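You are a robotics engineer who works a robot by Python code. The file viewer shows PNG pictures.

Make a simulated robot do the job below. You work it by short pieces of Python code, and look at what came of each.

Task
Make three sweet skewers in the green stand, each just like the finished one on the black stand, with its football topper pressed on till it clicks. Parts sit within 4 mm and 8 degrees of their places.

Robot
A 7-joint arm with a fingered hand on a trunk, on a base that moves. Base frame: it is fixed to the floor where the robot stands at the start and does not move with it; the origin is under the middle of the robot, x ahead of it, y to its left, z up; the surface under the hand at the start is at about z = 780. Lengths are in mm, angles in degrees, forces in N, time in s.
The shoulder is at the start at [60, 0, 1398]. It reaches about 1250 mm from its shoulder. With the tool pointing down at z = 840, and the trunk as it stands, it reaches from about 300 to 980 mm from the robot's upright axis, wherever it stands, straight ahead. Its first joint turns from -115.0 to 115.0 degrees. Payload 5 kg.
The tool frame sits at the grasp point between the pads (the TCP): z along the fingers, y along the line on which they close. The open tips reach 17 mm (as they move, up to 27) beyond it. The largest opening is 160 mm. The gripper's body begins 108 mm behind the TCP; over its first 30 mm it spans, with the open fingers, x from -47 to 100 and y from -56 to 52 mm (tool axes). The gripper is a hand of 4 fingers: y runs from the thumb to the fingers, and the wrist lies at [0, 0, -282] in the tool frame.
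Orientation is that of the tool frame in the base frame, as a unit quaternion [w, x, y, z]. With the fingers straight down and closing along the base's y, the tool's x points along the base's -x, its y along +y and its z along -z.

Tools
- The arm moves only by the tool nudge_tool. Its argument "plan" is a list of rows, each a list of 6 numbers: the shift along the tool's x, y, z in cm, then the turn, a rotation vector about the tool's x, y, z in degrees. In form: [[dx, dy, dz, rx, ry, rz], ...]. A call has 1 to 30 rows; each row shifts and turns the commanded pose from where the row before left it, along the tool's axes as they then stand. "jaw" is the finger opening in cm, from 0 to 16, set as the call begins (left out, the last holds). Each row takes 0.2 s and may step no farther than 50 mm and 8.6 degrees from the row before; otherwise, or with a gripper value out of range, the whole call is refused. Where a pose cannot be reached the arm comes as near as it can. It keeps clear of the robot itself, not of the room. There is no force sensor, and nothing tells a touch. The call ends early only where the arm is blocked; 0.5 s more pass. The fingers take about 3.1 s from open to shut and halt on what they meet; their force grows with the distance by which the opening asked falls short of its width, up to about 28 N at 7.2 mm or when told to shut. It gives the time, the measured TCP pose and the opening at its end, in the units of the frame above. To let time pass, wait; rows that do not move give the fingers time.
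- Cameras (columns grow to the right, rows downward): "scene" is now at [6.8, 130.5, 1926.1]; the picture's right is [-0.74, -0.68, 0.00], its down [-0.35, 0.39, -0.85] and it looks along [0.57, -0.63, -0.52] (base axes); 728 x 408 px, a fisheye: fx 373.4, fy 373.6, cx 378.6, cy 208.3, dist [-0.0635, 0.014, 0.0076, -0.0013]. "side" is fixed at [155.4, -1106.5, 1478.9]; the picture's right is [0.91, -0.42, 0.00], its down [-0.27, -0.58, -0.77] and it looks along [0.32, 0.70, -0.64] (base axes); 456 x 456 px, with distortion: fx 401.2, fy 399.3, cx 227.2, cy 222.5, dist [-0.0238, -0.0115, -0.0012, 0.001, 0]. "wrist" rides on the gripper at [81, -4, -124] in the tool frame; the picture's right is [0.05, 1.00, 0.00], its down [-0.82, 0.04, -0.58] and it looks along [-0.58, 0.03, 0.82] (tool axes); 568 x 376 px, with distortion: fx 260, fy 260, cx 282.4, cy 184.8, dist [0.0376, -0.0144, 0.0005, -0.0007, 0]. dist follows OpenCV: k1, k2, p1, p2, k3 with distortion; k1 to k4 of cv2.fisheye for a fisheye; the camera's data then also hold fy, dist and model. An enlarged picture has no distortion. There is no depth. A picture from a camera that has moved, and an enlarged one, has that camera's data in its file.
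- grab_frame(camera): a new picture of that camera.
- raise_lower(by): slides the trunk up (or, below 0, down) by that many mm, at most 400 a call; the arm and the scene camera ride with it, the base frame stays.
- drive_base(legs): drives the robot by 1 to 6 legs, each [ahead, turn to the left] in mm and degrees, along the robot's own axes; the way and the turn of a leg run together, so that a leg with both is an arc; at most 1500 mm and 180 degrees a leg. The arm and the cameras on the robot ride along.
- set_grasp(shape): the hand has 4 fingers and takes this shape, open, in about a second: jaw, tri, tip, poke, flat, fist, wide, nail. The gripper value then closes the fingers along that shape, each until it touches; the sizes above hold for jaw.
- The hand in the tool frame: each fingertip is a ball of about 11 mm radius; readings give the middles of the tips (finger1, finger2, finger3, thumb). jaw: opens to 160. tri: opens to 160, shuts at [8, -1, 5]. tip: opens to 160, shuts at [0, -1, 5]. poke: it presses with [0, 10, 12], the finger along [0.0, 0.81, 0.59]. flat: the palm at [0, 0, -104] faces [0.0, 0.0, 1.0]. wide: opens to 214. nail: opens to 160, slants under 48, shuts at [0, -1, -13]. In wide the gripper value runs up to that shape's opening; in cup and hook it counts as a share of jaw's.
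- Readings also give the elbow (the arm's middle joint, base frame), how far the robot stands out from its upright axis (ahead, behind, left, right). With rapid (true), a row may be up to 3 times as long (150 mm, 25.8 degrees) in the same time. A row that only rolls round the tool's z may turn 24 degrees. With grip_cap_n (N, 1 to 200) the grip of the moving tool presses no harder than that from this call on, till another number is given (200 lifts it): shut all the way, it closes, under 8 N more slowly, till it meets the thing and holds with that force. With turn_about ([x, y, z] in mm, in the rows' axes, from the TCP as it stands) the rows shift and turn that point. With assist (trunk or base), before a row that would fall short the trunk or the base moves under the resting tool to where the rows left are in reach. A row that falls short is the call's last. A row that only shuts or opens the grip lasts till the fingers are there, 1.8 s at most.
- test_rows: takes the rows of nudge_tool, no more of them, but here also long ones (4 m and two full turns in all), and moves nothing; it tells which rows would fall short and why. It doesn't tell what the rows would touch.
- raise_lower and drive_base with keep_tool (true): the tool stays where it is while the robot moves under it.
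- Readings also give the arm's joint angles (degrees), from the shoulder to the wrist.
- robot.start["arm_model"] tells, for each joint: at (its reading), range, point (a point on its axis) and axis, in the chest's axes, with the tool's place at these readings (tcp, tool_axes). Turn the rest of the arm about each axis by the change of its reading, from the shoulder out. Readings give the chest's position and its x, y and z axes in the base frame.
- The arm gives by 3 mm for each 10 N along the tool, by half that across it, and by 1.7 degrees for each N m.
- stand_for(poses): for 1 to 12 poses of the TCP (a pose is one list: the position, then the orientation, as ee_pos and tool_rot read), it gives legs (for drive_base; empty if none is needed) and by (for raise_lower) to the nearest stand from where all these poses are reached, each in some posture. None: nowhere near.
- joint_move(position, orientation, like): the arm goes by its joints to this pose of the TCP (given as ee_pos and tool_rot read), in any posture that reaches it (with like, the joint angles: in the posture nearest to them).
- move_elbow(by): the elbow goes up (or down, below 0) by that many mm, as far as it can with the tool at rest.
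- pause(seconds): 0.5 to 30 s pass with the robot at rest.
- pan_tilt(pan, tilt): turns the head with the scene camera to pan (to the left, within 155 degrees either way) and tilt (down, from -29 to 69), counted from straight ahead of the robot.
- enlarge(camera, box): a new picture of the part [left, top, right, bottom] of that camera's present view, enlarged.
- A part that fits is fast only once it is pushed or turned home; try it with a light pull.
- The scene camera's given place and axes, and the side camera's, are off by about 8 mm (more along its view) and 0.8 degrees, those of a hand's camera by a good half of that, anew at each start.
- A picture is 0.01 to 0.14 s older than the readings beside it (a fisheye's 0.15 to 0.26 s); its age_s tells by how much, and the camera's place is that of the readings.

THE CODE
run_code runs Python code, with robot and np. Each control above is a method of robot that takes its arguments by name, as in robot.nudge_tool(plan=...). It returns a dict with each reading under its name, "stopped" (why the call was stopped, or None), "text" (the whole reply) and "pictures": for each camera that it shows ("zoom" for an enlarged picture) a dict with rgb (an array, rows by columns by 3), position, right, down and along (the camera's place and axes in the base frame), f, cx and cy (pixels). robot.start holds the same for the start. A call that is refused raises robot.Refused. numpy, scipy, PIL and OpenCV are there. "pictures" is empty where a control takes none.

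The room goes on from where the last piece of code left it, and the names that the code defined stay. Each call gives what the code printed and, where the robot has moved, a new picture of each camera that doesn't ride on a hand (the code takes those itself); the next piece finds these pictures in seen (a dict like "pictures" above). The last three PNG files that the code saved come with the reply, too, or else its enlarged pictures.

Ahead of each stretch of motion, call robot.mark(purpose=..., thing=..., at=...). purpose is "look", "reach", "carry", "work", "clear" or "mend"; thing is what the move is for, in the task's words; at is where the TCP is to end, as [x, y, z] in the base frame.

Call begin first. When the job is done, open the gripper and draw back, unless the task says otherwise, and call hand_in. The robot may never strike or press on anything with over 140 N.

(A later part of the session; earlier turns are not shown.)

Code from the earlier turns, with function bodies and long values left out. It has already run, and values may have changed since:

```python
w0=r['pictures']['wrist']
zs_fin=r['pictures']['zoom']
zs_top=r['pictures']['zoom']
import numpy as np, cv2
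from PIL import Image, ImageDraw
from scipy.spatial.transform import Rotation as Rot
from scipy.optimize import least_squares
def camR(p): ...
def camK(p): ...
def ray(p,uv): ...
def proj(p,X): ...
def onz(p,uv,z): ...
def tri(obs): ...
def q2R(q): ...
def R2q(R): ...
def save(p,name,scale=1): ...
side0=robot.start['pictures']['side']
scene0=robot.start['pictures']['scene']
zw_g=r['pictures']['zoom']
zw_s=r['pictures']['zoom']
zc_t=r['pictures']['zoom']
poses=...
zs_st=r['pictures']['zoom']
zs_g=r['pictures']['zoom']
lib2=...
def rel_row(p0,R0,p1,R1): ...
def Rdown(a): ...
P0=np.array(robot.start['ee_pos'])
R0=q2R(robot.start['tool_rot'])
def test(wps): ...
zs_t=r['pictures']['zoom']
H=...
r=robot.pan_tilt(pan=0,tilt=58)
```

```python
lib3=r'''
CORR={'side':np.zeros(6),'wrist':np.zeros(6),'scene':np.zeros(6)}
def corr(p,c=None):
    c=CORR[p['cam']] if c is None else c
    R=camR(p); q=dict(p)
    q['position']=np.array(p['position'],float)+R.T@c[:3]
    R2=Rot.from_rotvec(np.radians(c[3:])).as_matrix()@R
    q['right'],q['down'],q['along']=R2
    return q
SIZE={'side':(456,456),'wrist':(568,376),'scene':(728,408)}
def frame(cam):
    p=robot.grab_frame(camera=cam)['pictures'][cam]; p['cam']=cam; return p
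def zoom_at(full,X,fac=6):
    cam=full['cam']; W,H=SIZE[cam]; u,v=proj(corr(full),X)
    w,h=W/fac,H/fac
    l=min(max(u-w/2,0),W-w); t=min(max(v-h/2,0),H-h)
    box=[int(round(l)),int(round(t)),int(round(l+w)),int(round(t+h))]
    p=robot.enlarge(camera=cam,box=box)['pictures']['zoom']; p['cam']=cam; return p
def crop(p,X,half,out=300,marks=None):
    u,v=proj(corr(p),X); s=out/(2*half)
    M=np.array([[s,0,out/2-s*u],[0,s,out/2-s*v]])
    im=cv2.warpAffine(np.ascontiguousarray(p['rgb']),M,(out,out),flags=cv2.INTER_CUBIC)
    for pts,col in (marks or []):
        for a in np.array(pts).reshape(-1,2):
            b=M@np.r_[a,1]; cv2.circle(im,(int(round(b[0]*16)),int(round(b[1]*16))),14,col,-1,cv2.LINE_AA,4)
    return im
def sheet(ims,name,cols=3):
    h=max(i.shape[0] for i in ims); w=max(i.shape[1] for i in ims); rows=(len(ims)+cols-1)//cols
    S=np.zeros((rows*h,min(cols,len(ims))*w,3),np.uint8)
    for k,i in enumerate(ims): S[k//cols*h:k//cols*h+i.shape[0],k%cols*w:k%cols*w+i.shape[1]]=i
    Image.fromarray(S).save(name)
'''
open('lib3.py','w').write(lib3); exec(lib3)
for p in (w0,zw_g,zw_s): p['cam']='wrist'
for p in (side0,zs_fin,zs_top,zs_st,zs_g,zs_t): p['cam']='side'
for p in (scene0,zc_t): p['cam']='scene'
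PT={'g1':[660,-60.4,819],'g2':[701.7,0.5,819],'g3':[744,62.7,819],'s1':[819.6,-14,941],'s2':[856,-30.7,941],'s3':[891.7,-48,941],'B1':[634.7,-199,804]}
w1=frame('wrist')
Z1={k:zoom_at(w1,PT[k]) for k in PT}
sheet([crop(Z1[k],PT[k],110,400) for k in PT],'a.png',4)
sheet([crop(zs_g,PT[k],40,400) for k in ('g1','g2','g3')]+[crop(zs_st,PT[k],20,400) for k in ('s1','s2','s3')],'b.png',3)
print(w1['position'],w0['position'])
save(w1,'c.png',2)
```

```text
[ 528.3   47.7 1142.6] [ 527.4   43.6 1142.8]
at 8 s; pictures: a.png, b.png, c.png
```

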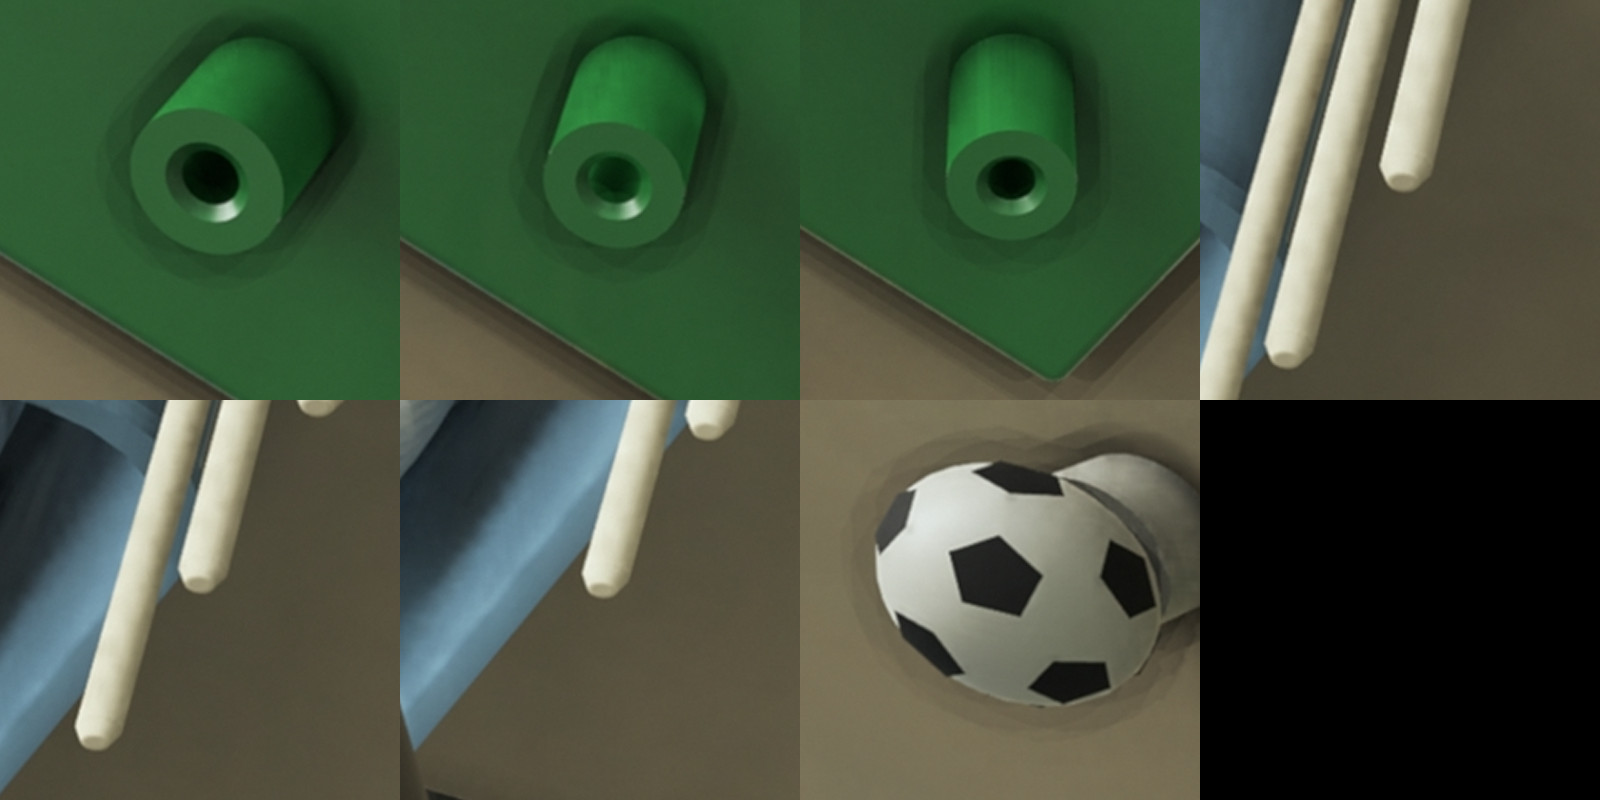

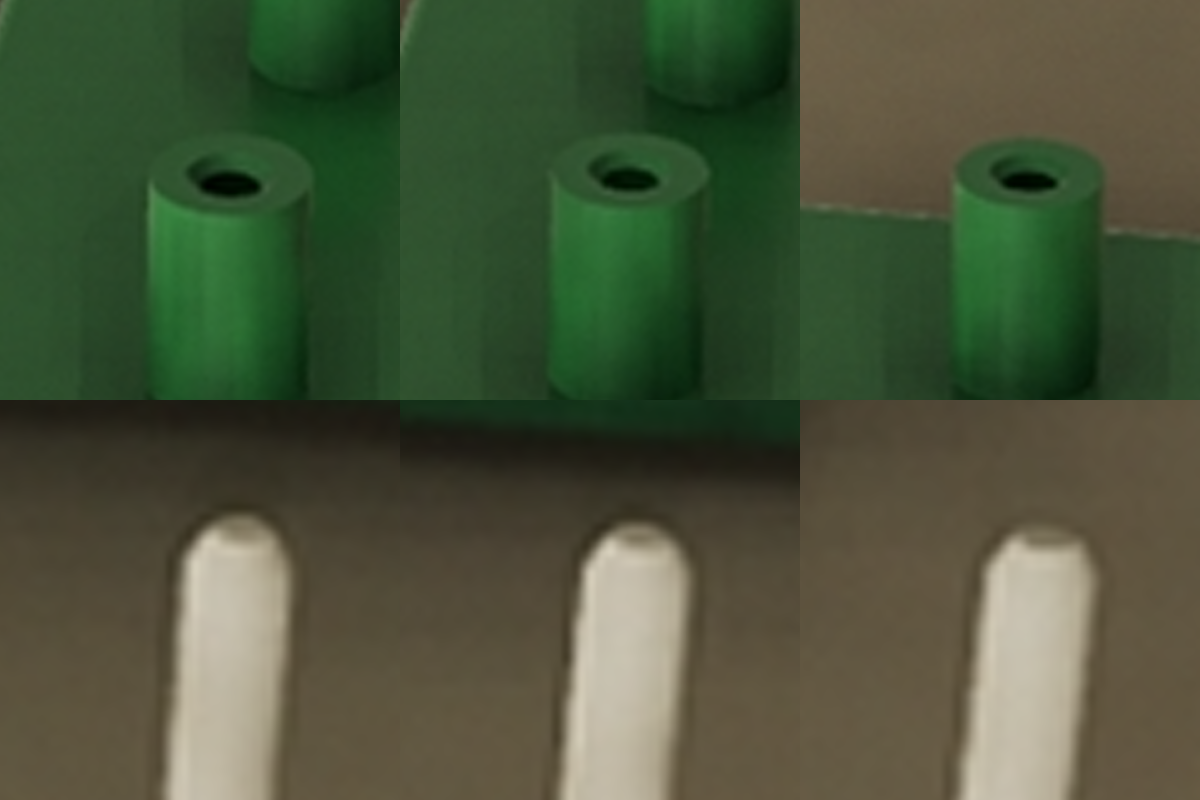

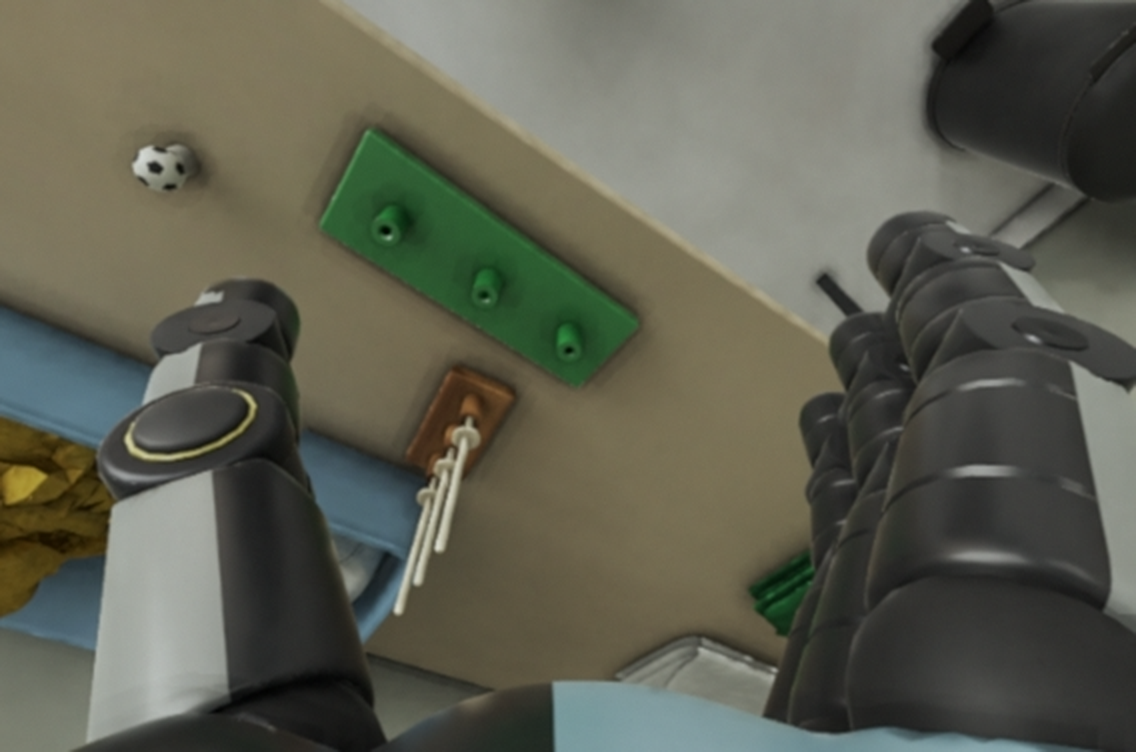

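```python
lib4=r'''
from scipy.spatial.transform import Slerp
from scipy.ndimage import gaussian_filter1d
class St: pass
if 'ST' not in globals(): ST=St()
def upd(r):
    ST.r=r; ST.p=np.array(r['ee_pos'],float); ST.R=q2R(r['tool_rot']); return r
def yaw_of(R): return np.degrees(np.arctan2(R[1,1],R[0,1]))
def show(r=None):
    r=r or ST.r
    e=np.degrees(Rot.from_matrix(ST.R@ST.cR.T).as_rotvec())
    print('t',r['t'],'ee',ST.p,'err',ST.p-ST.cp,'rot err',e,'yaw %.1f'%yaw_of(ST.R),'w',r['gripper_width'],'stop',r['stopped'])
    print('   tips',r['fingertips'],'j',r['joint angles'],'chest',r['chest position'])
def plan_path(wps,R1=None,vmax=46.,acc=16.,blend=40.,rot_span=(0.,1.),vend=None):
    """rounded polyline from the commanded pose through wps; returns poses per row"""
    P=[ST.cp]+[np.array(w,float) for w in wps]
    R1=ST.cR if R1 is None else R1
    pts=[P[0]]
    for i in range(1,len(P)-1):
        a,b,c=P[i-1],P[i],P[i+1]
        bl=blend[i-1] if isinstance(blend,(list,tuple)) else blend
        la,lc=np.linalg.norm(b-a),np.linalg.norm(c-b)
        if la<1e-6 or lc<1e-6: continue
        d1=min(bl,la*(0.95 if i==1 else 0.5)); d2=min(bl,lc*(0.95 if i==len(P)-2 else 0.5))
        s=b+(a-b)/la*d1; e=b+(c-b)/lc*d2
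        for t in np.linspace(0,1,25): pts.append((1-t)**2*s+2*t*(1-t)*b+t*t*e)
    pts.append(P[-1]); pts=np.array(pts)
    S=np.r_[0,np.cumsum(np.linalg.norm(np.diff(pts,axis=0),axis=1))]; L=S[-1]
    ang=np.degrees(Rot.from_matrix(ST.cR.T@R1).magnitude())
    sl=Slerp([0,1],Rot.from_matrix([ST.cR,R1]))
    for n in range(1,200):
        k=np.arange(n); st=np.minimum(np.minimum((k+1)*acc,(n-k)*(vend or acc)),vmax)
        if st.sum()<L: continue
        f=np.cumsum(st)/st.sum()
        g=np.clip((f-rot_span[0])/(rot_span[1]-rot_span[0]),0,1)
        if np.max(np.diff(np.r_[0,g]))*ang<=8.3: break
    return [(np.array([np.interp(a*L,S,pts[:,j]) for j in range(3)]),sl(b).as_matrix()) for a,b in zip(f,g)]
def rows_of(poses):
    p,R=ST.cp,ST.cR; rows=[]
    for q,Q in poses: rows.append(rel_row(p,R,q,Q)); p,R=q,Q
    return rows
def run(poses,jaw=None,cap=None,quiet=False):
    while poses:
        part,poses=poses[:30],poses[30:]
        kw={}
        if jaw is not None: kw['jaw']=jaw/10
        if cap is not None: kw['grip_cap_n']=cap
        r=robot.nudge_tool(plan=rows_of(part),**kw); upd(r)
        ST.cp,ST.cR=part[-1]
        if r['stopped']: print('STOPPED',r['text']); raise RuntimeError('stopped')
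    if not quiet: show()
    return r
def move(wps,R1=None,jaw=None,cap=None,quiet=False,**k):
    return run(plan_path(wps,R1,**k),jaw,cap,quiet)
def grip(jaw,cap=None,n=1,quiet=False):
    return run([(ST.cp,ST.cR)]*n,jaw,cap,quiet)
def mark(purpose,thing,at): robot.mark(purpose=purpose,thing=thing,at=[round(float(x),1) for x in at])
'''
open('lib4.py','w').write(lib4); exec(lib4)
mark('reach','skewer stick 1',[819.6,-14,975])
r=upd(robot.set_grasp(shape='tip')); ST.cp,ST.cR=ST.p.copy(),ST.R.copy(); show()
r=move([[720,20,1010],[819.6,-14,975]],Rdown(65),jaw=30,blend=80,vmax=35,acc=10)
w2=frame('wrist'); save(w2,'a.png',2)
sd=frame('side'); z=zoom_at(sd,[819,-14,1000],3.5); save(z,'b.png',2)
```

```text
t 8.8 ee [ 610.3   53.5 1017.9] err [0. 0. 0.] rot err [0. 0. 0.] yaw 90.6 w 160.2 stop None
   tips [[30.6, 123.0, -13.1], [0.0, 90.6, 6.2], [-29.8, 123.4, -13.3], [0.0, -92.8, 4.1]] j [-48.5, 40.6, 8.8, 131.7, -36.4, 9.7, -38.9] chest [120.0, -42.7, 1396.6]
t 11.4 ee [820.4 -13.4 977.4] err [0.8 0.6 2.4] rot err [-0.06  0.25 -0.07] yaw 64.9 w 35.6 stop None
   tips [[30.4, 124.0, -13.5], [0.0, 26.6, 6.1], [-30.7, 123.8, -14.2], [0.3, -33.7, 4.0]] j [-34.8, 54.5, 14.0, 101.9, -25.7, 27.0, -38.2] chest [119.9, -42.5, 1396.7]
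at 11 s; pictures: scene, side, a.png, b.png
```

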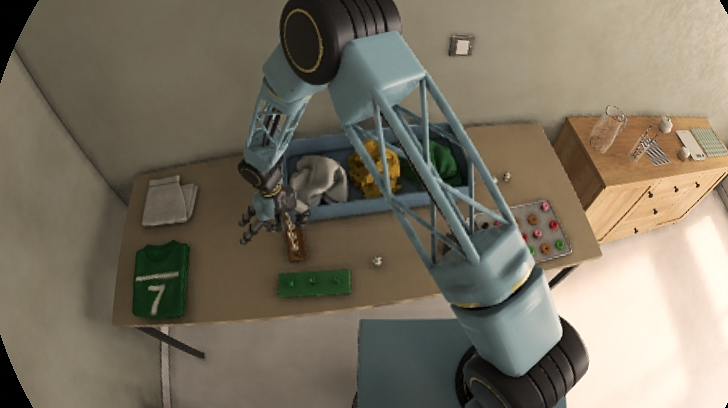

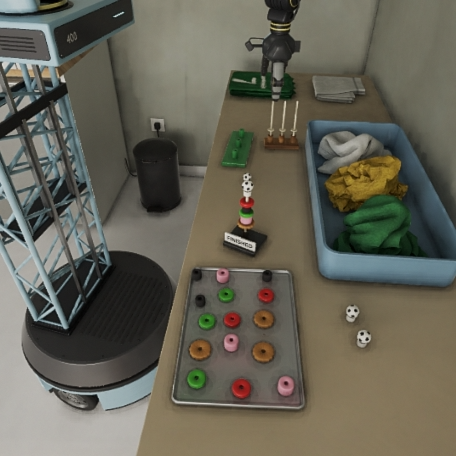

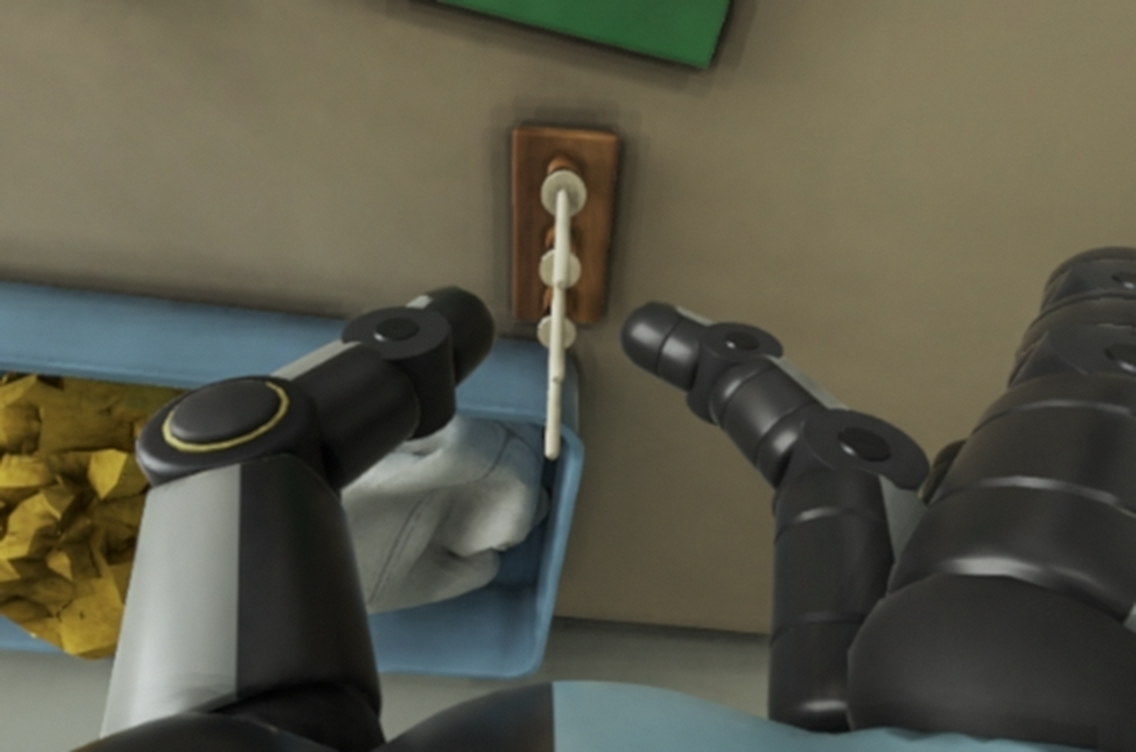

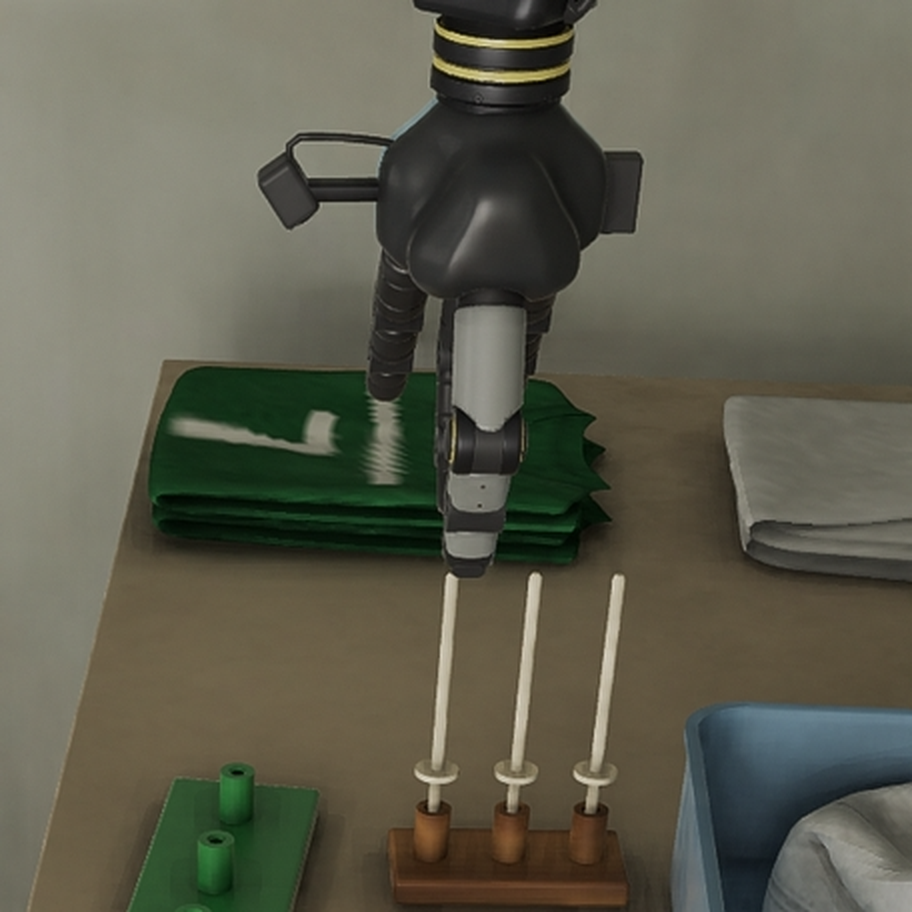

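```python
lib5=r'''
from scipy.spatial import ConvexHull
from scipy.ndimage import map_coordinates
TH=np.linspace(0,2*np.pi,96,endpoint=False)
def ringpts(r,z,th=TH): return np.c_[r*np.cos(th),r*np.sin(th),np.full(len(th),float(z))]
def tiltR(t): return Rot.from_rotvec(np.radians([-t[1],t[0],0])).as_matrix()   # t: lean toward +x, +y (deg)
def samples(cam,parts,X,Rm,n=90):
    """object-frame points and outward image normals"""
    Q=[];N=[]
    for part in parts:
        if part[0]=='circle':
            q=ringpts(part[1],part[2],np.linspace(0,2*np.pi,n//2*2,endpoint=False)); uv=proj(cam,X+q@Rm.T)
            t=np.roll(uv,-1,0)-np.roll(uv,1,0); nn=np.c_[t[:,1],-t[:,0]]; nn/=np.linalg.norm(nn,axis=1)[:,None]
            nn*=np.sign(np.sum(nn*(uv-uv.mean(0)),1))[:,None]
        else:
            a=np.vstack([ringpts(r,z) for r,z in part[1]]); uv=proj(cam,X+a@Rm.T)
            h=ConvexHull(uv).vertices; h=np.r_[h,h[0]]
            S=np.r_[0,np.cumsum(np.linalg.norm(np.diff(uv[h],axis=0),axis=1))]; s=np.linspace(0,S[-1],n,endpoint=False)
            q=np.c_[[np.interp(s,S,a[h,j]) for j in range(3)]].T
            i=np.clip(np.searchsorted(S,s,'right')-1,0,len(h)-2); t=uv[h[i+1]]-uv[h[i]]
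            nn=np.c_[t[:,1],-t[:,0]]; nn/=np.linalg.norm(nn,axis=1)[:,None]
            if len(part)>2:
                k=(q[:,2]>=part[2][0])&(q[:,2]<=part[2][1]); q,nn=q[k],nn[k]
        Q.append(q);N.append(nn)
    return np.vstack(Q),np.vstack(N)
def edges(p,uv,nn,rng,chan=None,minmag=1.5):
    key='_f' if chan is None else '_f'+chan.__name__
    if key not in p:
        im=cv2.GaussianBlur(p['rgb'].astype(np.float32),(0,0),0.8)
        p[key]=im if chan is None else chan(im)[...,None].astype(np.float32)
    im=p[key]; d=np.arange(-rng-2,rng+2.01,0.25)
    xy=uv[:,None,:]+d[None,:,None]*nn[:,None,:]; tt=np.c_[-nn[:,1],nn[:,0]]
    v=0
    for o in (-1.2,0,1.2):
        a=xy+o*tt[:,None,:]
        v=v+np.stack([map_coordinates(im[...,c],[a[...,1],a[...,0]],order=1,mode='nearest') for c in range(im.shape[2])],-1)/3
    g=gaussian_filter1d(v,2.5,axis=1,order=1,mode='nearest')*4
    m=np.linalg.norm(g,axis=2) if chan is None else np.maximum(-g[...,0],0)
    w=np.exp(-0.5*(d/(rng*0.9))**2)*(np.abs(d)<=rng)
    i=np.argmax(m*w,1); k=np.arange(len(i))
    for _ in range(4):
        i=np.clip(i,1,len(d)-2); i=i+np.where(m[k,i+1]>m[k,i],1,np.where(m[k,i-1]>m[k,i],-1,0))
    i=np.clip(i,1,len(d)-2)
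    a,b,c=m[k,i-1],m[k,i],m[k,i+1]; off=np.clip(0.5*(a-c)/np.minimum(a-2*b+c,-1e-6),-1,1)
    e=uv+(d[i]+off*0.25)[:,None]*nn
    H,W=im.shape[:2]; ok=(b>minmag)&(uv[:,0]>3)&(uv[:,0]<W-4)&(uv[:,1]>3)&(uv[:,1]<H-4)&(np.abs(d[i])<=rng+1)
    return e,ok,b
def fit(pics,parts,X0,sig=(5,5,5),tilt=(0,0),tsig=1e-3,ssig=1e-4,rng_mm=(3,2,1,0.6,0.5),chan=None,n=90,keep=None,Rb=np.eye(3)):
    """fit position, lean and radial scale of a body of revolution to the edges in pics"""
    x0=np.r_[X0,tilt,1.].astype(float); x=x0.copy(); sg=np.r_[sig,tsig,tsig,ssig]
    cams=[corr(p) for p in pics]
    pp=parts if isinstance(parts[0],list) else [parts]*len(pics)
    def place(x,q): return x[:3]+(q*[x[5],x[5],1])@(tiltR(x[3:5])@Rb).T
    for rg in rng_mm:
        D=[]
        for p,c,pa in zip(pics,cams,pp):
            ppm=c['f']/((x[:3]-c['position'])@c['along'])
            q,nn=samples(c,pa,x[:3],tiltR(x[3:5])@Rb@np.diag([x[5],x[5],1]),n)
            uv=proj(c,place(x,q)); e,ok,mag=edges(p,uv,nn,max(rg*ppm,2.0),chan)
            if keep is not None: ok&=keep(p,c,q,place(x,q),e,nn)
            D.append((c,q[ok],nn[ok],e[ok],max(0.35,0.05*ppm),rg*ppm,len(ok)))
        def res(x):
            out=[]
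            for c,q,nn,e,s,rp,_ in D:
                if len(q)==0: continue
                r=np.sum(nn*(proj(c,place(x,q))-e),1)/s; k=max(1.5,0.3*rp/s)
                out.append(np.sign(r)*k*np.sqrt(np.log1p((r/k)**2))*0.5)
            return np.concatenate(out+[(x-x0)/sg])
        sol=least_squares(res,x,x_scale=np.minimum(sg,1.),max_nfev=25); x=sol.x
    o=St(); o.X=x[:3]; o.tilt=x[3:5]; o.scale=x[5]; o.R=tiltR(x[3:5])@Rb; o.pics=pics; o.marks=[]; o.stat=[]
    try: o.sd=np.sqrt(np.diag(np.linalg.inv(sol.jac.T@sol.jac)))
    except Exception: o.sd=np.full(6,np.nan)
    for c,q,nn,e,s,rp,nt in D:
        if len(q)==0: o.marks.append([]); o.stat.append((0,nt,np.nan)); continue
        uv=proj(c,place(x,q)); r=np.sum(nn*(uv-e),1); inl=np.abs(r)<3*s
        o.marks.append([(uv[~inl],(255,0,255)),(uv[inl],(0,255,255))]); o.stat.append((int(inl.sum()),nt,round(float(np.sqrt(np.mean(r[inl]**2))) if inl.any() else -1,2)))
    return o
def view(o,half_mm,out=400,off=(0,0,0)):
    ims=[]
    for p,m in zip(o.pics,o.marks):
        c=corr(p); ppm=c['f']/((o.X-c['position'])@c['along'])
        ims.append(crop(p,o.X+np.array(off),half_mm*ppm,out,m))
    return ims
def sphere(r): return [(max(r*np.cos(a),1e-3),r*np.sin(a)) for a in np.radians(np.arange(-90,91,5))]
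def rcyl(r,h,f,ft=None):
    ft=f if ft is None else ft
    a=np.radians(np.arange(0,91,15))
    return [(r-ft+ft*np.cos(t),-ft+ft*np.sin(t)) for t in a]+[(r-f+f*np.cos(t),-h+f-f*np.sin(t)) for t in a]
def bright(im): return im.mean(2)
'''
open('lib5.py','w').write(lib5); exec(lib5)
r=upd(robot.grab_frame(camera='wrist')) if False else None
print(robot.grab_frame(camera='wrist')['text'])
w2=frame('wrist'); sd=frame('side'); sc=frame('scene')
print(w2['position'])
Z2={k:zoom_at(w2,X) for k,X in {'s1':PT['s1'],'s2':PT['s2'],'s3':PT['s3'],'c1':[820,-14,836],'c2':[856,-31,836],'c3':[892,-48,836]}.items()}
Z2['tips']=zoom_at(w2,ST.p+ST.R@[0,0,5],4)
zc_g=zoom_at(sc,[700,-50,810]); zc_s=zoom_at(sc,[830,-20,860])
sheet([Z2[k]['rgb'] for k in Z2],'a.png',3)
save(zc_g,'b.png',2); save(zc_s,'c.png',2)
```

```text
taken
[ 745.5   17.2 1102.4]
at 11 s; pictures: a.png, b.png, c.png
```

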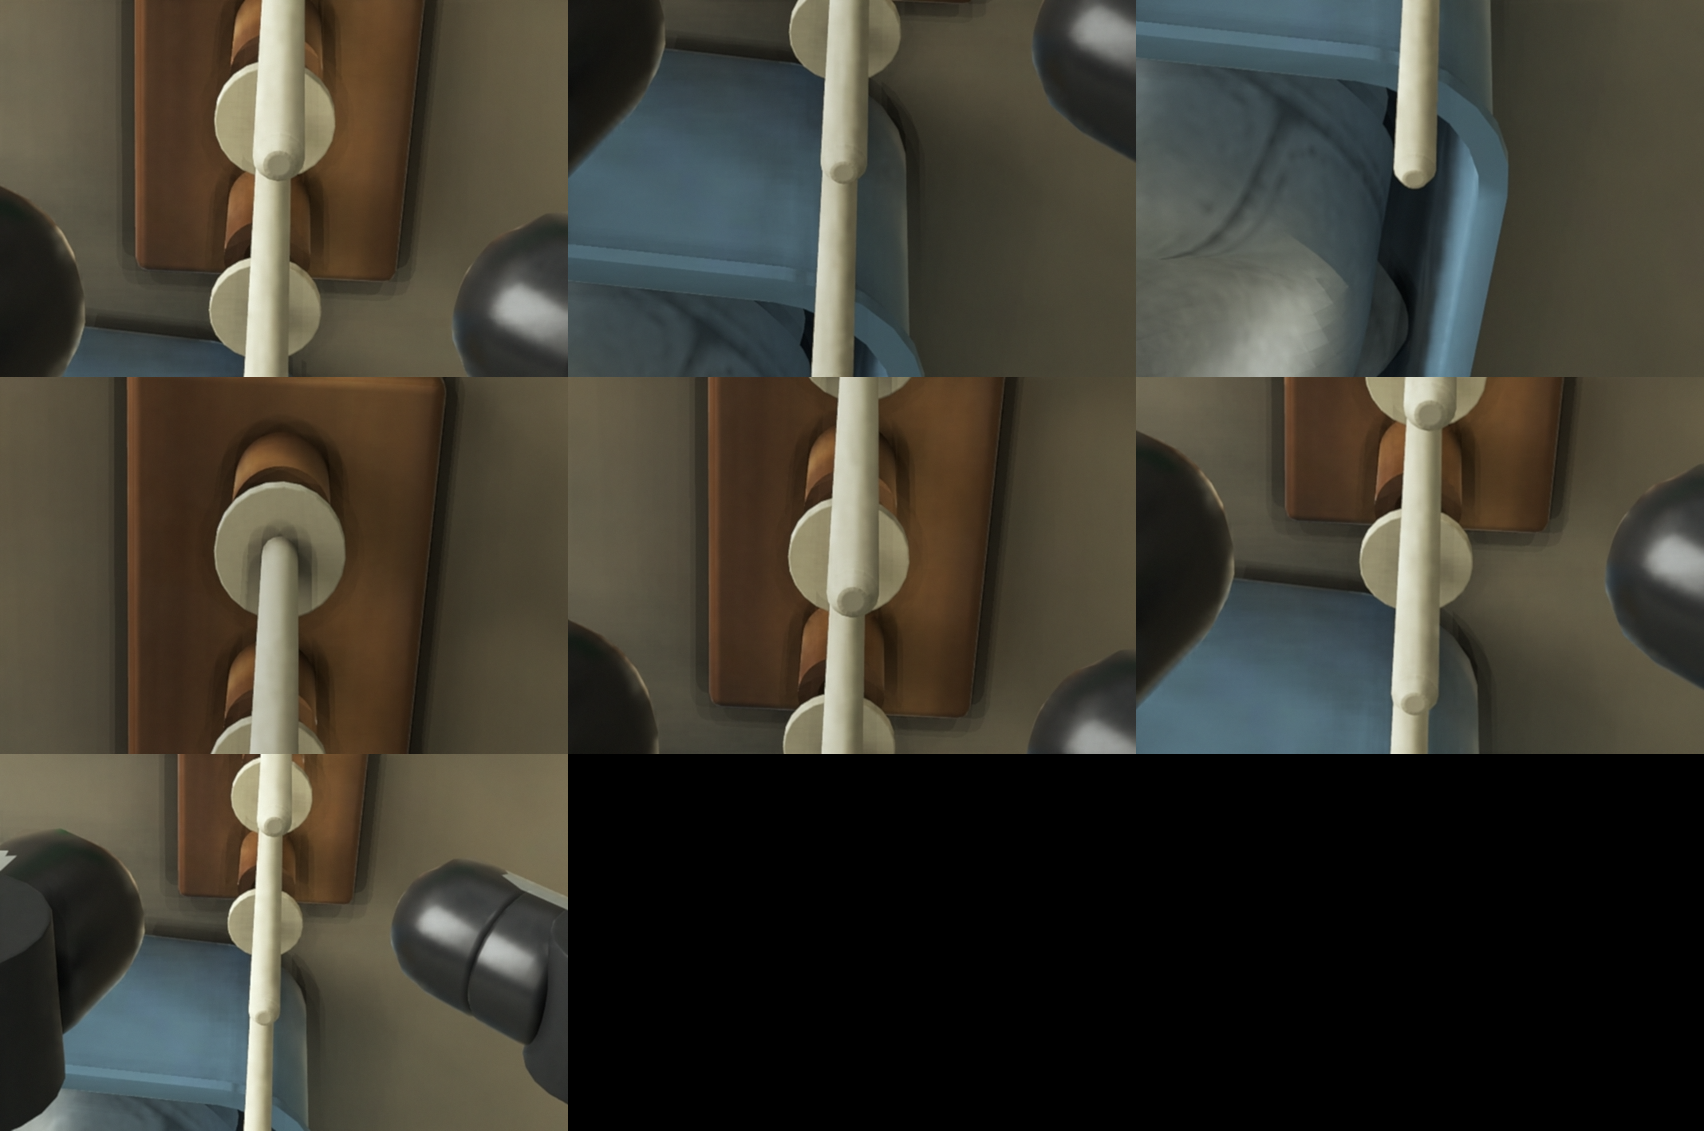

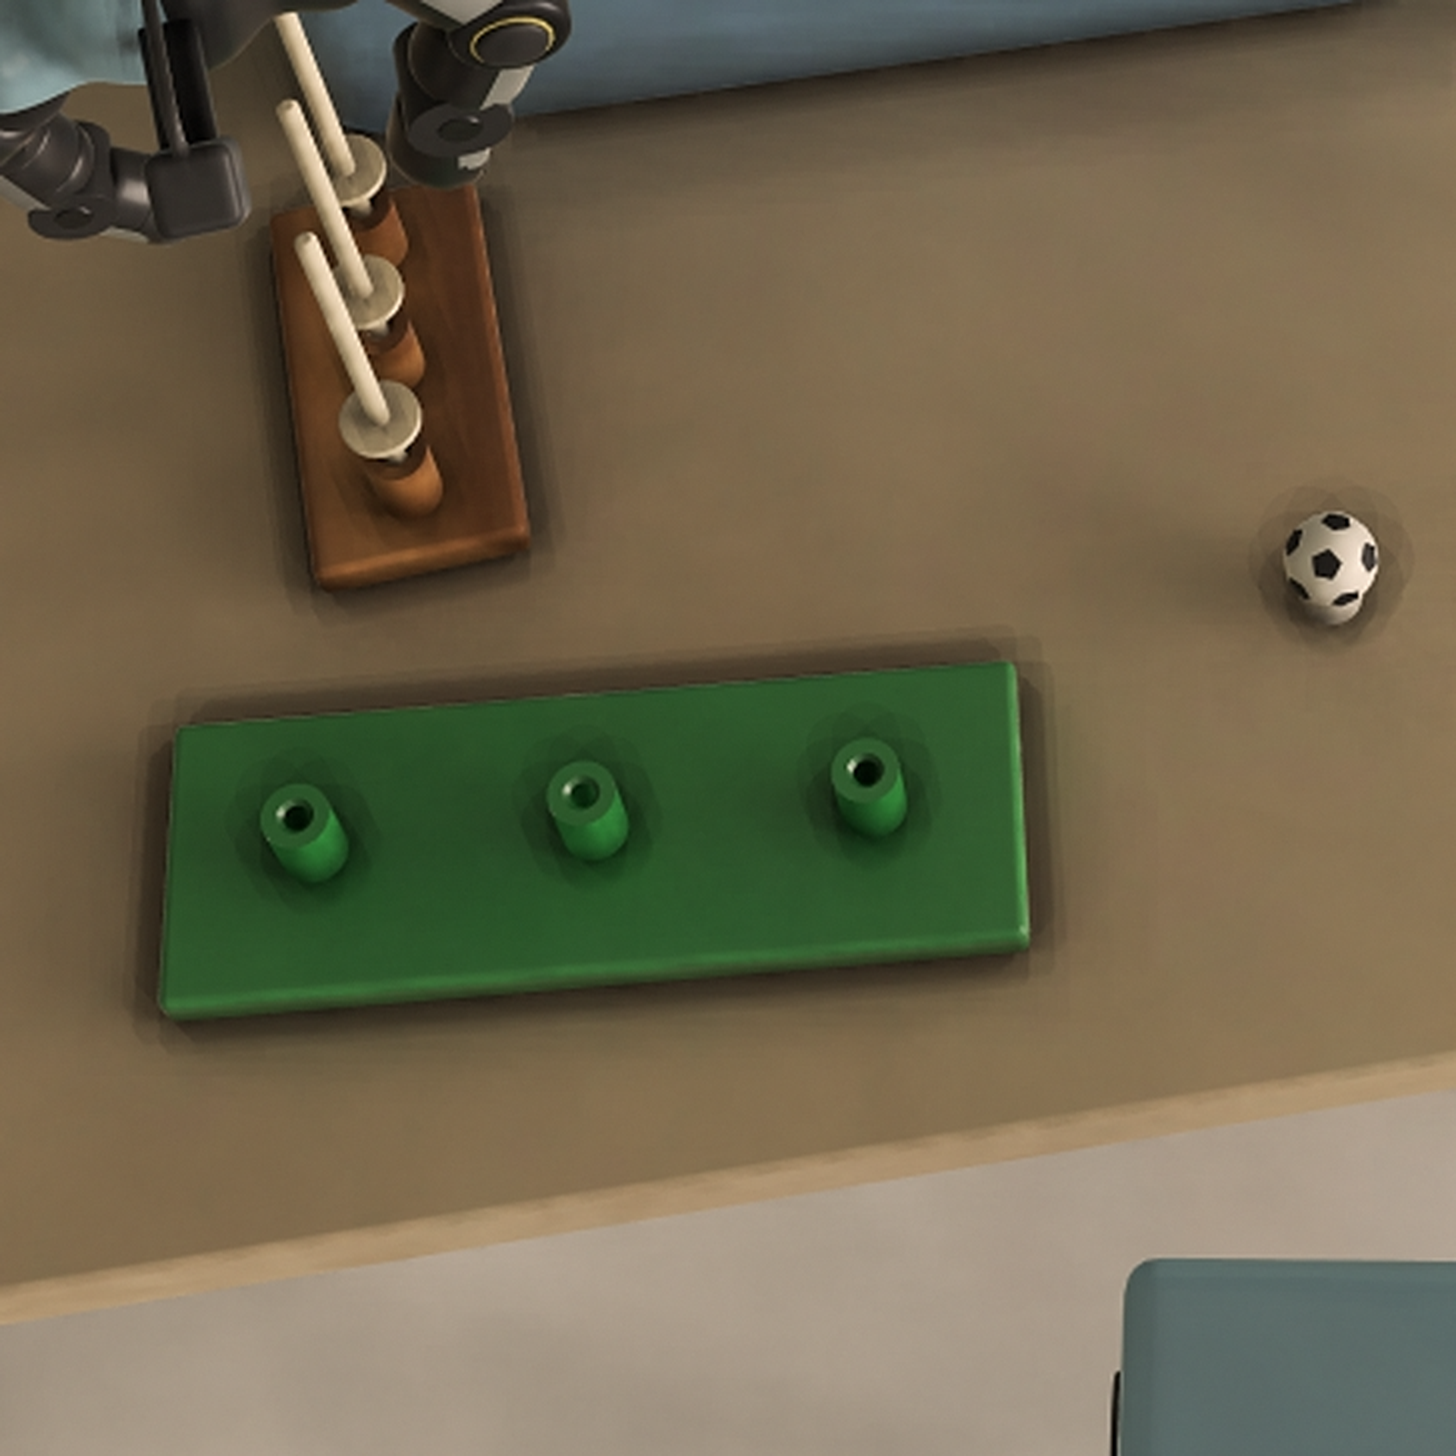

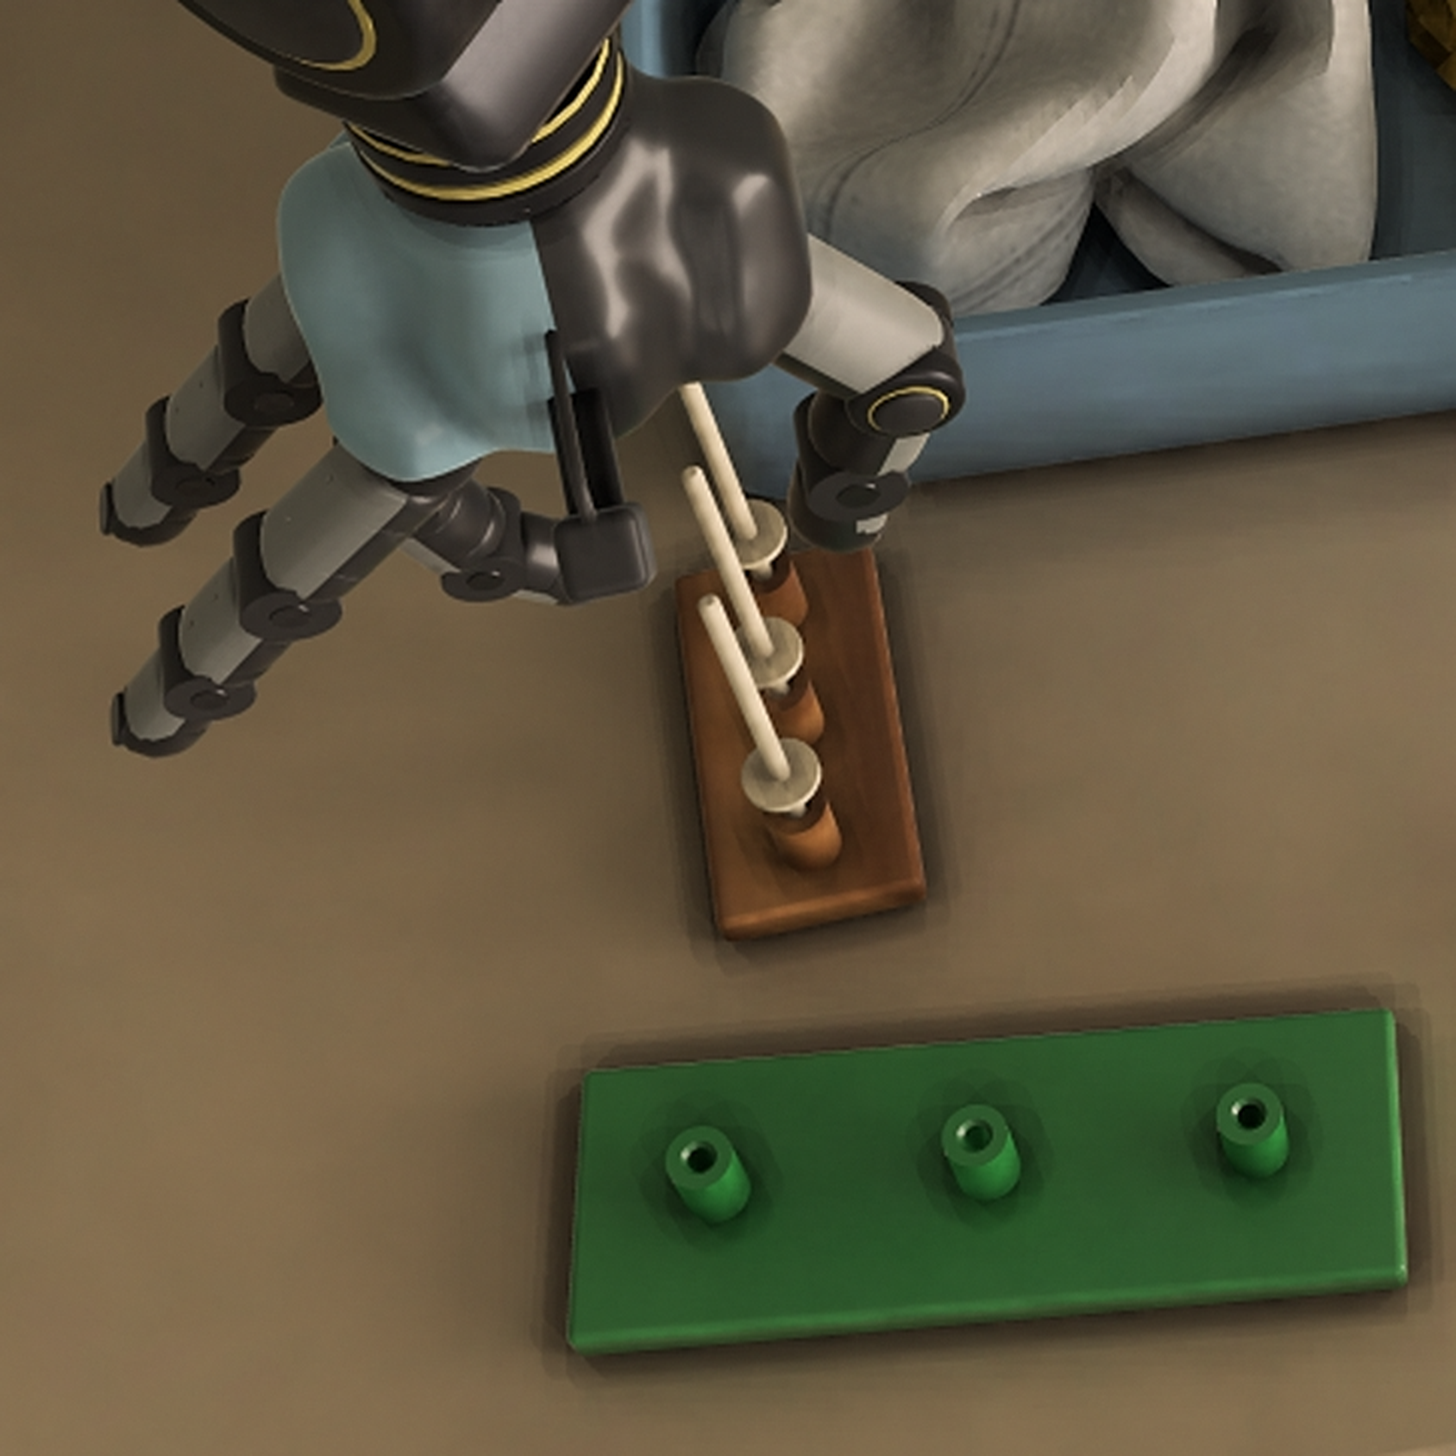

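```python
lib6=r'''
if 'OBS' not in globals(): OBS=[]; PRI={}
def posekey(p): return (p['cam'],)+tuple(np.round(p['position'],1))+tuple(np.round(p['along'],4))
def addobs(name,p,uv,s=1.0): 
    q={k:v for k,v in p.items() if k!='rgb' and not k.startswith('_f')}
    OBS.append((name,q,np.array(uv,float),s))
def uncrop(p,X,half,out,xy):
    return proj(corr(p),X)+(np.array(xy,float)-out/2)*(2*half/out)
def ba(verbose=True,extra=None):
    names=sorted({o[0] for o in OBS}); cams=sorted({o[1]['cam'] for o in OBS})
    keys=sorted({posekey(o[1]) for o in OBS if o[1]['cam'] in('wrist','scene')})
    ni={n:i for i,n in enumerate(names)}; ci={n:i for i,n in enumerate(cams)}; ki={n:i for i,n in enumerate(keys)}
    a=6*len(cams); b=a+6*len(keys)
    x0=np.r_[np.concatenate([CORR[c] for c in cams]),np.zeros(6*len(keys)),np.concatenate([np.array(PT[n],float) for n in names])]
    pre=[]
    for n,p,uv,s in OBS:
        R=camR(p); d=R@ray(p,uv); pre.append((ni[n],ci[p['cam']],ki.get(posekey(p),-1),R,np.array(p['position'],float),d[:2]/d[2],p['f']/s,n in RIGID))
    I=np.array([q[0] for q in pre]);C=np.array([q[1] for q in pre]);K=np.array([q[2] for q in pre]);Rs=np.array([q[3] for q in pre]);O=np.array([q[4] for q in pre]);U=np.array([q[5] for q in pre]);F=np.array([q[6] for q in pre]);G=np.array([q[7] for q in pre])
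    K=np.where(G,-1,K)
    cs=np.concatenate([[3,3,3,.35,.35,.35] if c=='wrist' else [7,7,10,.7,.7,.7] for c in cams])
    ks=np.tile([.25,.25,.25,.04,.04,.04],len(keys))
    def rr(x):
        cc=x[:a].reshape(-1,6)[C]+np.vstack([x[a:b].reshape(-1,6),np.zeros(6)])[K]; X=x[b:].reshape(-1,3)[I]
        v=np.einsum('nij,nj->ni',Rs,X-O)-cc[:,:3]
        v=Rot.from_rotvec(np.radians(cc[:,3:])).apply(v)
        return (v[:,:2]/v[:,2:]-U)*F[:,None]
    def res(x):
        X=x[b:].reshape(-1,3); r=rr(x).ravel(); r=np.sign(r)*2.5*np.sqrt(np.log1p((r/2.5)**2))
        out=[r,x[:a]/cs,x[a:b]/ks]
        for n in names:
            m,s=PRI.get(n,(x0[b:].reshape(-1,3)[ni[n]],50.)); out.append((X[ni[n]]-m)/s)
        if extra: out.append(np.array(extra({n:X[ni[n]] for n in names})))
        return np.concatenate(out)
    sol=least_squares(res,x0,x_scale='jac'); x=sol.x; sd=np.sqrt(np.diag(np.linalg.inv(sol.jac.T@sol.jac)))
    for c in cams:
        CORR[c]=x[6*ci[c]:6*ci[c]+6]; print(c,CORR[c],'+-',sd[6*ci[c]:6*ci[c]+6])
    for n in names:
        PT[n]=x[b+3*ni[n]:b+3*ni[n]+3]
        if verbose: print(n,PT[n],'+-',sd[b+3*ni[n]:b+3*ni[n]+3])
    r=rr(x); print('rms',np.sqrt(np.mean(r**2)),'bad',[(OBS[i][0],OBS[i][1]['cam'],i,np.round(r[i],1)) for i in range(len(r)) if np.abs(r[i]).max()>2.5])
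    if verbose: print('pose noise',np.round(x[a:b].reshape(-1,6),2))
if 'RIGID' not in globals(): RIGID=set()
def obsfit(name,p,parts,uv=None,X=None,s=0.7,add=True,**k):
    c=corr(p); X=np.array(PT[name] if X is None else X,float)
    if uv is not None:
        d=ray(c,uv); X=c['position']+d*((X-c['position'])@d)
    k.setdefault('rng_mm',(1.2,0.8,0.5,0.4))
    o=fit([p],parts,X,sig=(3,3,3),ssig=0.05,**k)
    if add: addobs(name,p,proj(c,o.X),s)
    return o
'''
open('lib6.py','w').write(lib6); exec(lib6)
zc_t['cam']='scene0'; scene0['cam']='scene0'; CORR['scene0']=np.zeros(6); SIZE['scene0']=SIZE['scene']
SOCK=[('circle',8.7,0),('circle',4.7,0)]
COL=[('hull',[(11,0),(11,-3)])]
BALL=[('hull',sphere(12))]
ims=[]
def of(name,p,parts,uv,half=14,**k):
    o=obsfit(name,p,parts,uv,**k); print(name,p['cam'],o.X,'scale %.3f'%o.scale,o.stat); ims.extend(view(o,half,260)); return o
for k,a,b,c,d in [('g1',(207,182),(325,316),(229,173),(866,770)),('g2',(214,185),(573,473),(229,170),(581,792)),('g3',(211,185),(785,609),(229,173),(294,816))]:
    of(k,Z1[k],SOCK,uncrop(Z1[k],PT[k],110,400,a)); of(k,zw_g,SOCK,np.array(b)/2-.25); of(k,zs_g,SOCK,uncrop(zs_g,PT[k],40,400,c),s=0.4); of(k,zc_g,SOCK,np.array(d)/2-.25,s=0.4)
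for k,a,b,c,d in [('s1',(203,182),(542,550),(238,128),(277,163)),('s2',(199,183),(484,637),(237,137),(274,173)),('s3',(201,190),(432,716),(244,139),(277,179))]:
    addobs(k,Z1[k],uncrop(Z1[k],PT[k],110,400,a),1); addobs(k,zw_s,np.array(b)/2-.25,1); addobs(k,zs_st,uncrop(zs_st,PT[k],20,400,c),0.4); addobs(k,Z2[k],d,1)
addobs('s1',zc_g,np.array((305,238))/2-.25,.8); addobs('s2',zc_g,np.array((287,104))/2-.25,.8)
PT.update({'c1':[820,-14,836],'c2':[856,-31,836],'c3':[892,-48,836]})
for k,a,b,c in [('c1',(280,174),(311,498),(380,418)),('c2',(280,179),(449,501),(364,290)),('c3',(280,188),(587,502),(347,168))]:
    of(k,Z2[k],COL,a,chan=bright); of(k,zs_st,COL,np.array(b)/2,s=0.4,chan=bright); of(k,zc_g,COL,np.array(c)/2,s=0.5,chan=bright)
of('c1',zw_s,COL,np.array((605,247))/2,chan=bright)
of('B1',Z1['B1'],BALL,uncrop(Z1['B1'],PT['B1'],110,400,(218,183)),16); of('B1',zs_g,BALL,(531/2,805/2),16,s=0.4); of('B1',zc_g,BALL,(1331/2,559/2),16,s=0.4)
sheet(ims,'a.png',6)
```

```text
g1 wrist [658.02 -59.56 818.23] scale 1.026 [(177, 180, 0.16)]
g1 wrist [657.31 -60.58 818.22] scale 1.021 [(166, 180, 0.29)]
g1 side [663.59 -60.65 821.49] scale 1.020 [(146, 180, 0.22)]
g1 scene [662.2  -59.65 819.81] scale 1.030 [(159, 180, 0.25)]
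g2 wrist [699.96   2.15 818.17] scale 1.029 [(163, 180, 0.2)]
g2 wrist [699.44   1.16 817.99] scale 1.024 [(160, 180, 0.3)]
g2 side [705.41   0.39 822.03] scale 1.020 [(143, 180, 0.2)]
g2 scene [704.84   2.36 820.24] scale 1.031 [(169, 180, 0.29)]
g3 wrist [742.07  64.12 818.16] scale 1.032 [(175, 180, 0.23)]
g3 wrist [741.82  63.25 817.84] scale 1.022 [(157, 180, 0.32)]
g3 side [747.78  62.42 821.96] scale 1.008 [(145, 180, 0.22)]
g3 scene [747.56  64.4  820.67] scale 1.032 [(156, 180, 0.23)]
c1 wrist [818.16 -14.03 835.78] scale 1.009 [(82, 90, 0.17)]
c1 side [822.45 -12.   841.82] scale 0.983 [(78, 90, 0.13)]
c1 scene [823.2  -14.23 837.79] scale 1.002 [(81, 90, 0.18)]
c2 wrist [854.82 -31.29 836.05] scale 1.011 [(68, 90, 0.24)]
c2 side [858.56 -29.27 841.7 ] scale 0.983 [(80, 90, 0.22)]
c2 scene [859.62 -31.05 838.19] scale 1.046 [(57, 90, 0.35)]
c3 wrist [891.37 -48.54 836.48] scale 1.011 [(70, 90, 0.22)]
c3 side [894.72 -46.5  841.5 ] scale 0.986 [(80, 90, 0.15)]
c3 scene [895.7  -48.83 838.39] scale 1.019 [(60, 90, 0.28)]
c1 wrist [819.16 -14.77 835.71] scale 1.019 [(83, 90, 0.16)]
B1 wrist [ 632.14 -194.25  806.69] scale 1.068 [(63, 90, 0.56)]
B1 side [ 637.75 -199.14  806.58] scale 1.050 [(57, 90, 0.44)]
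B1 scene [ 634.68 -199.29  804.26] scale 1.008 [(68, 90, 0.49)]
at 11 s; pictures: a.png
```

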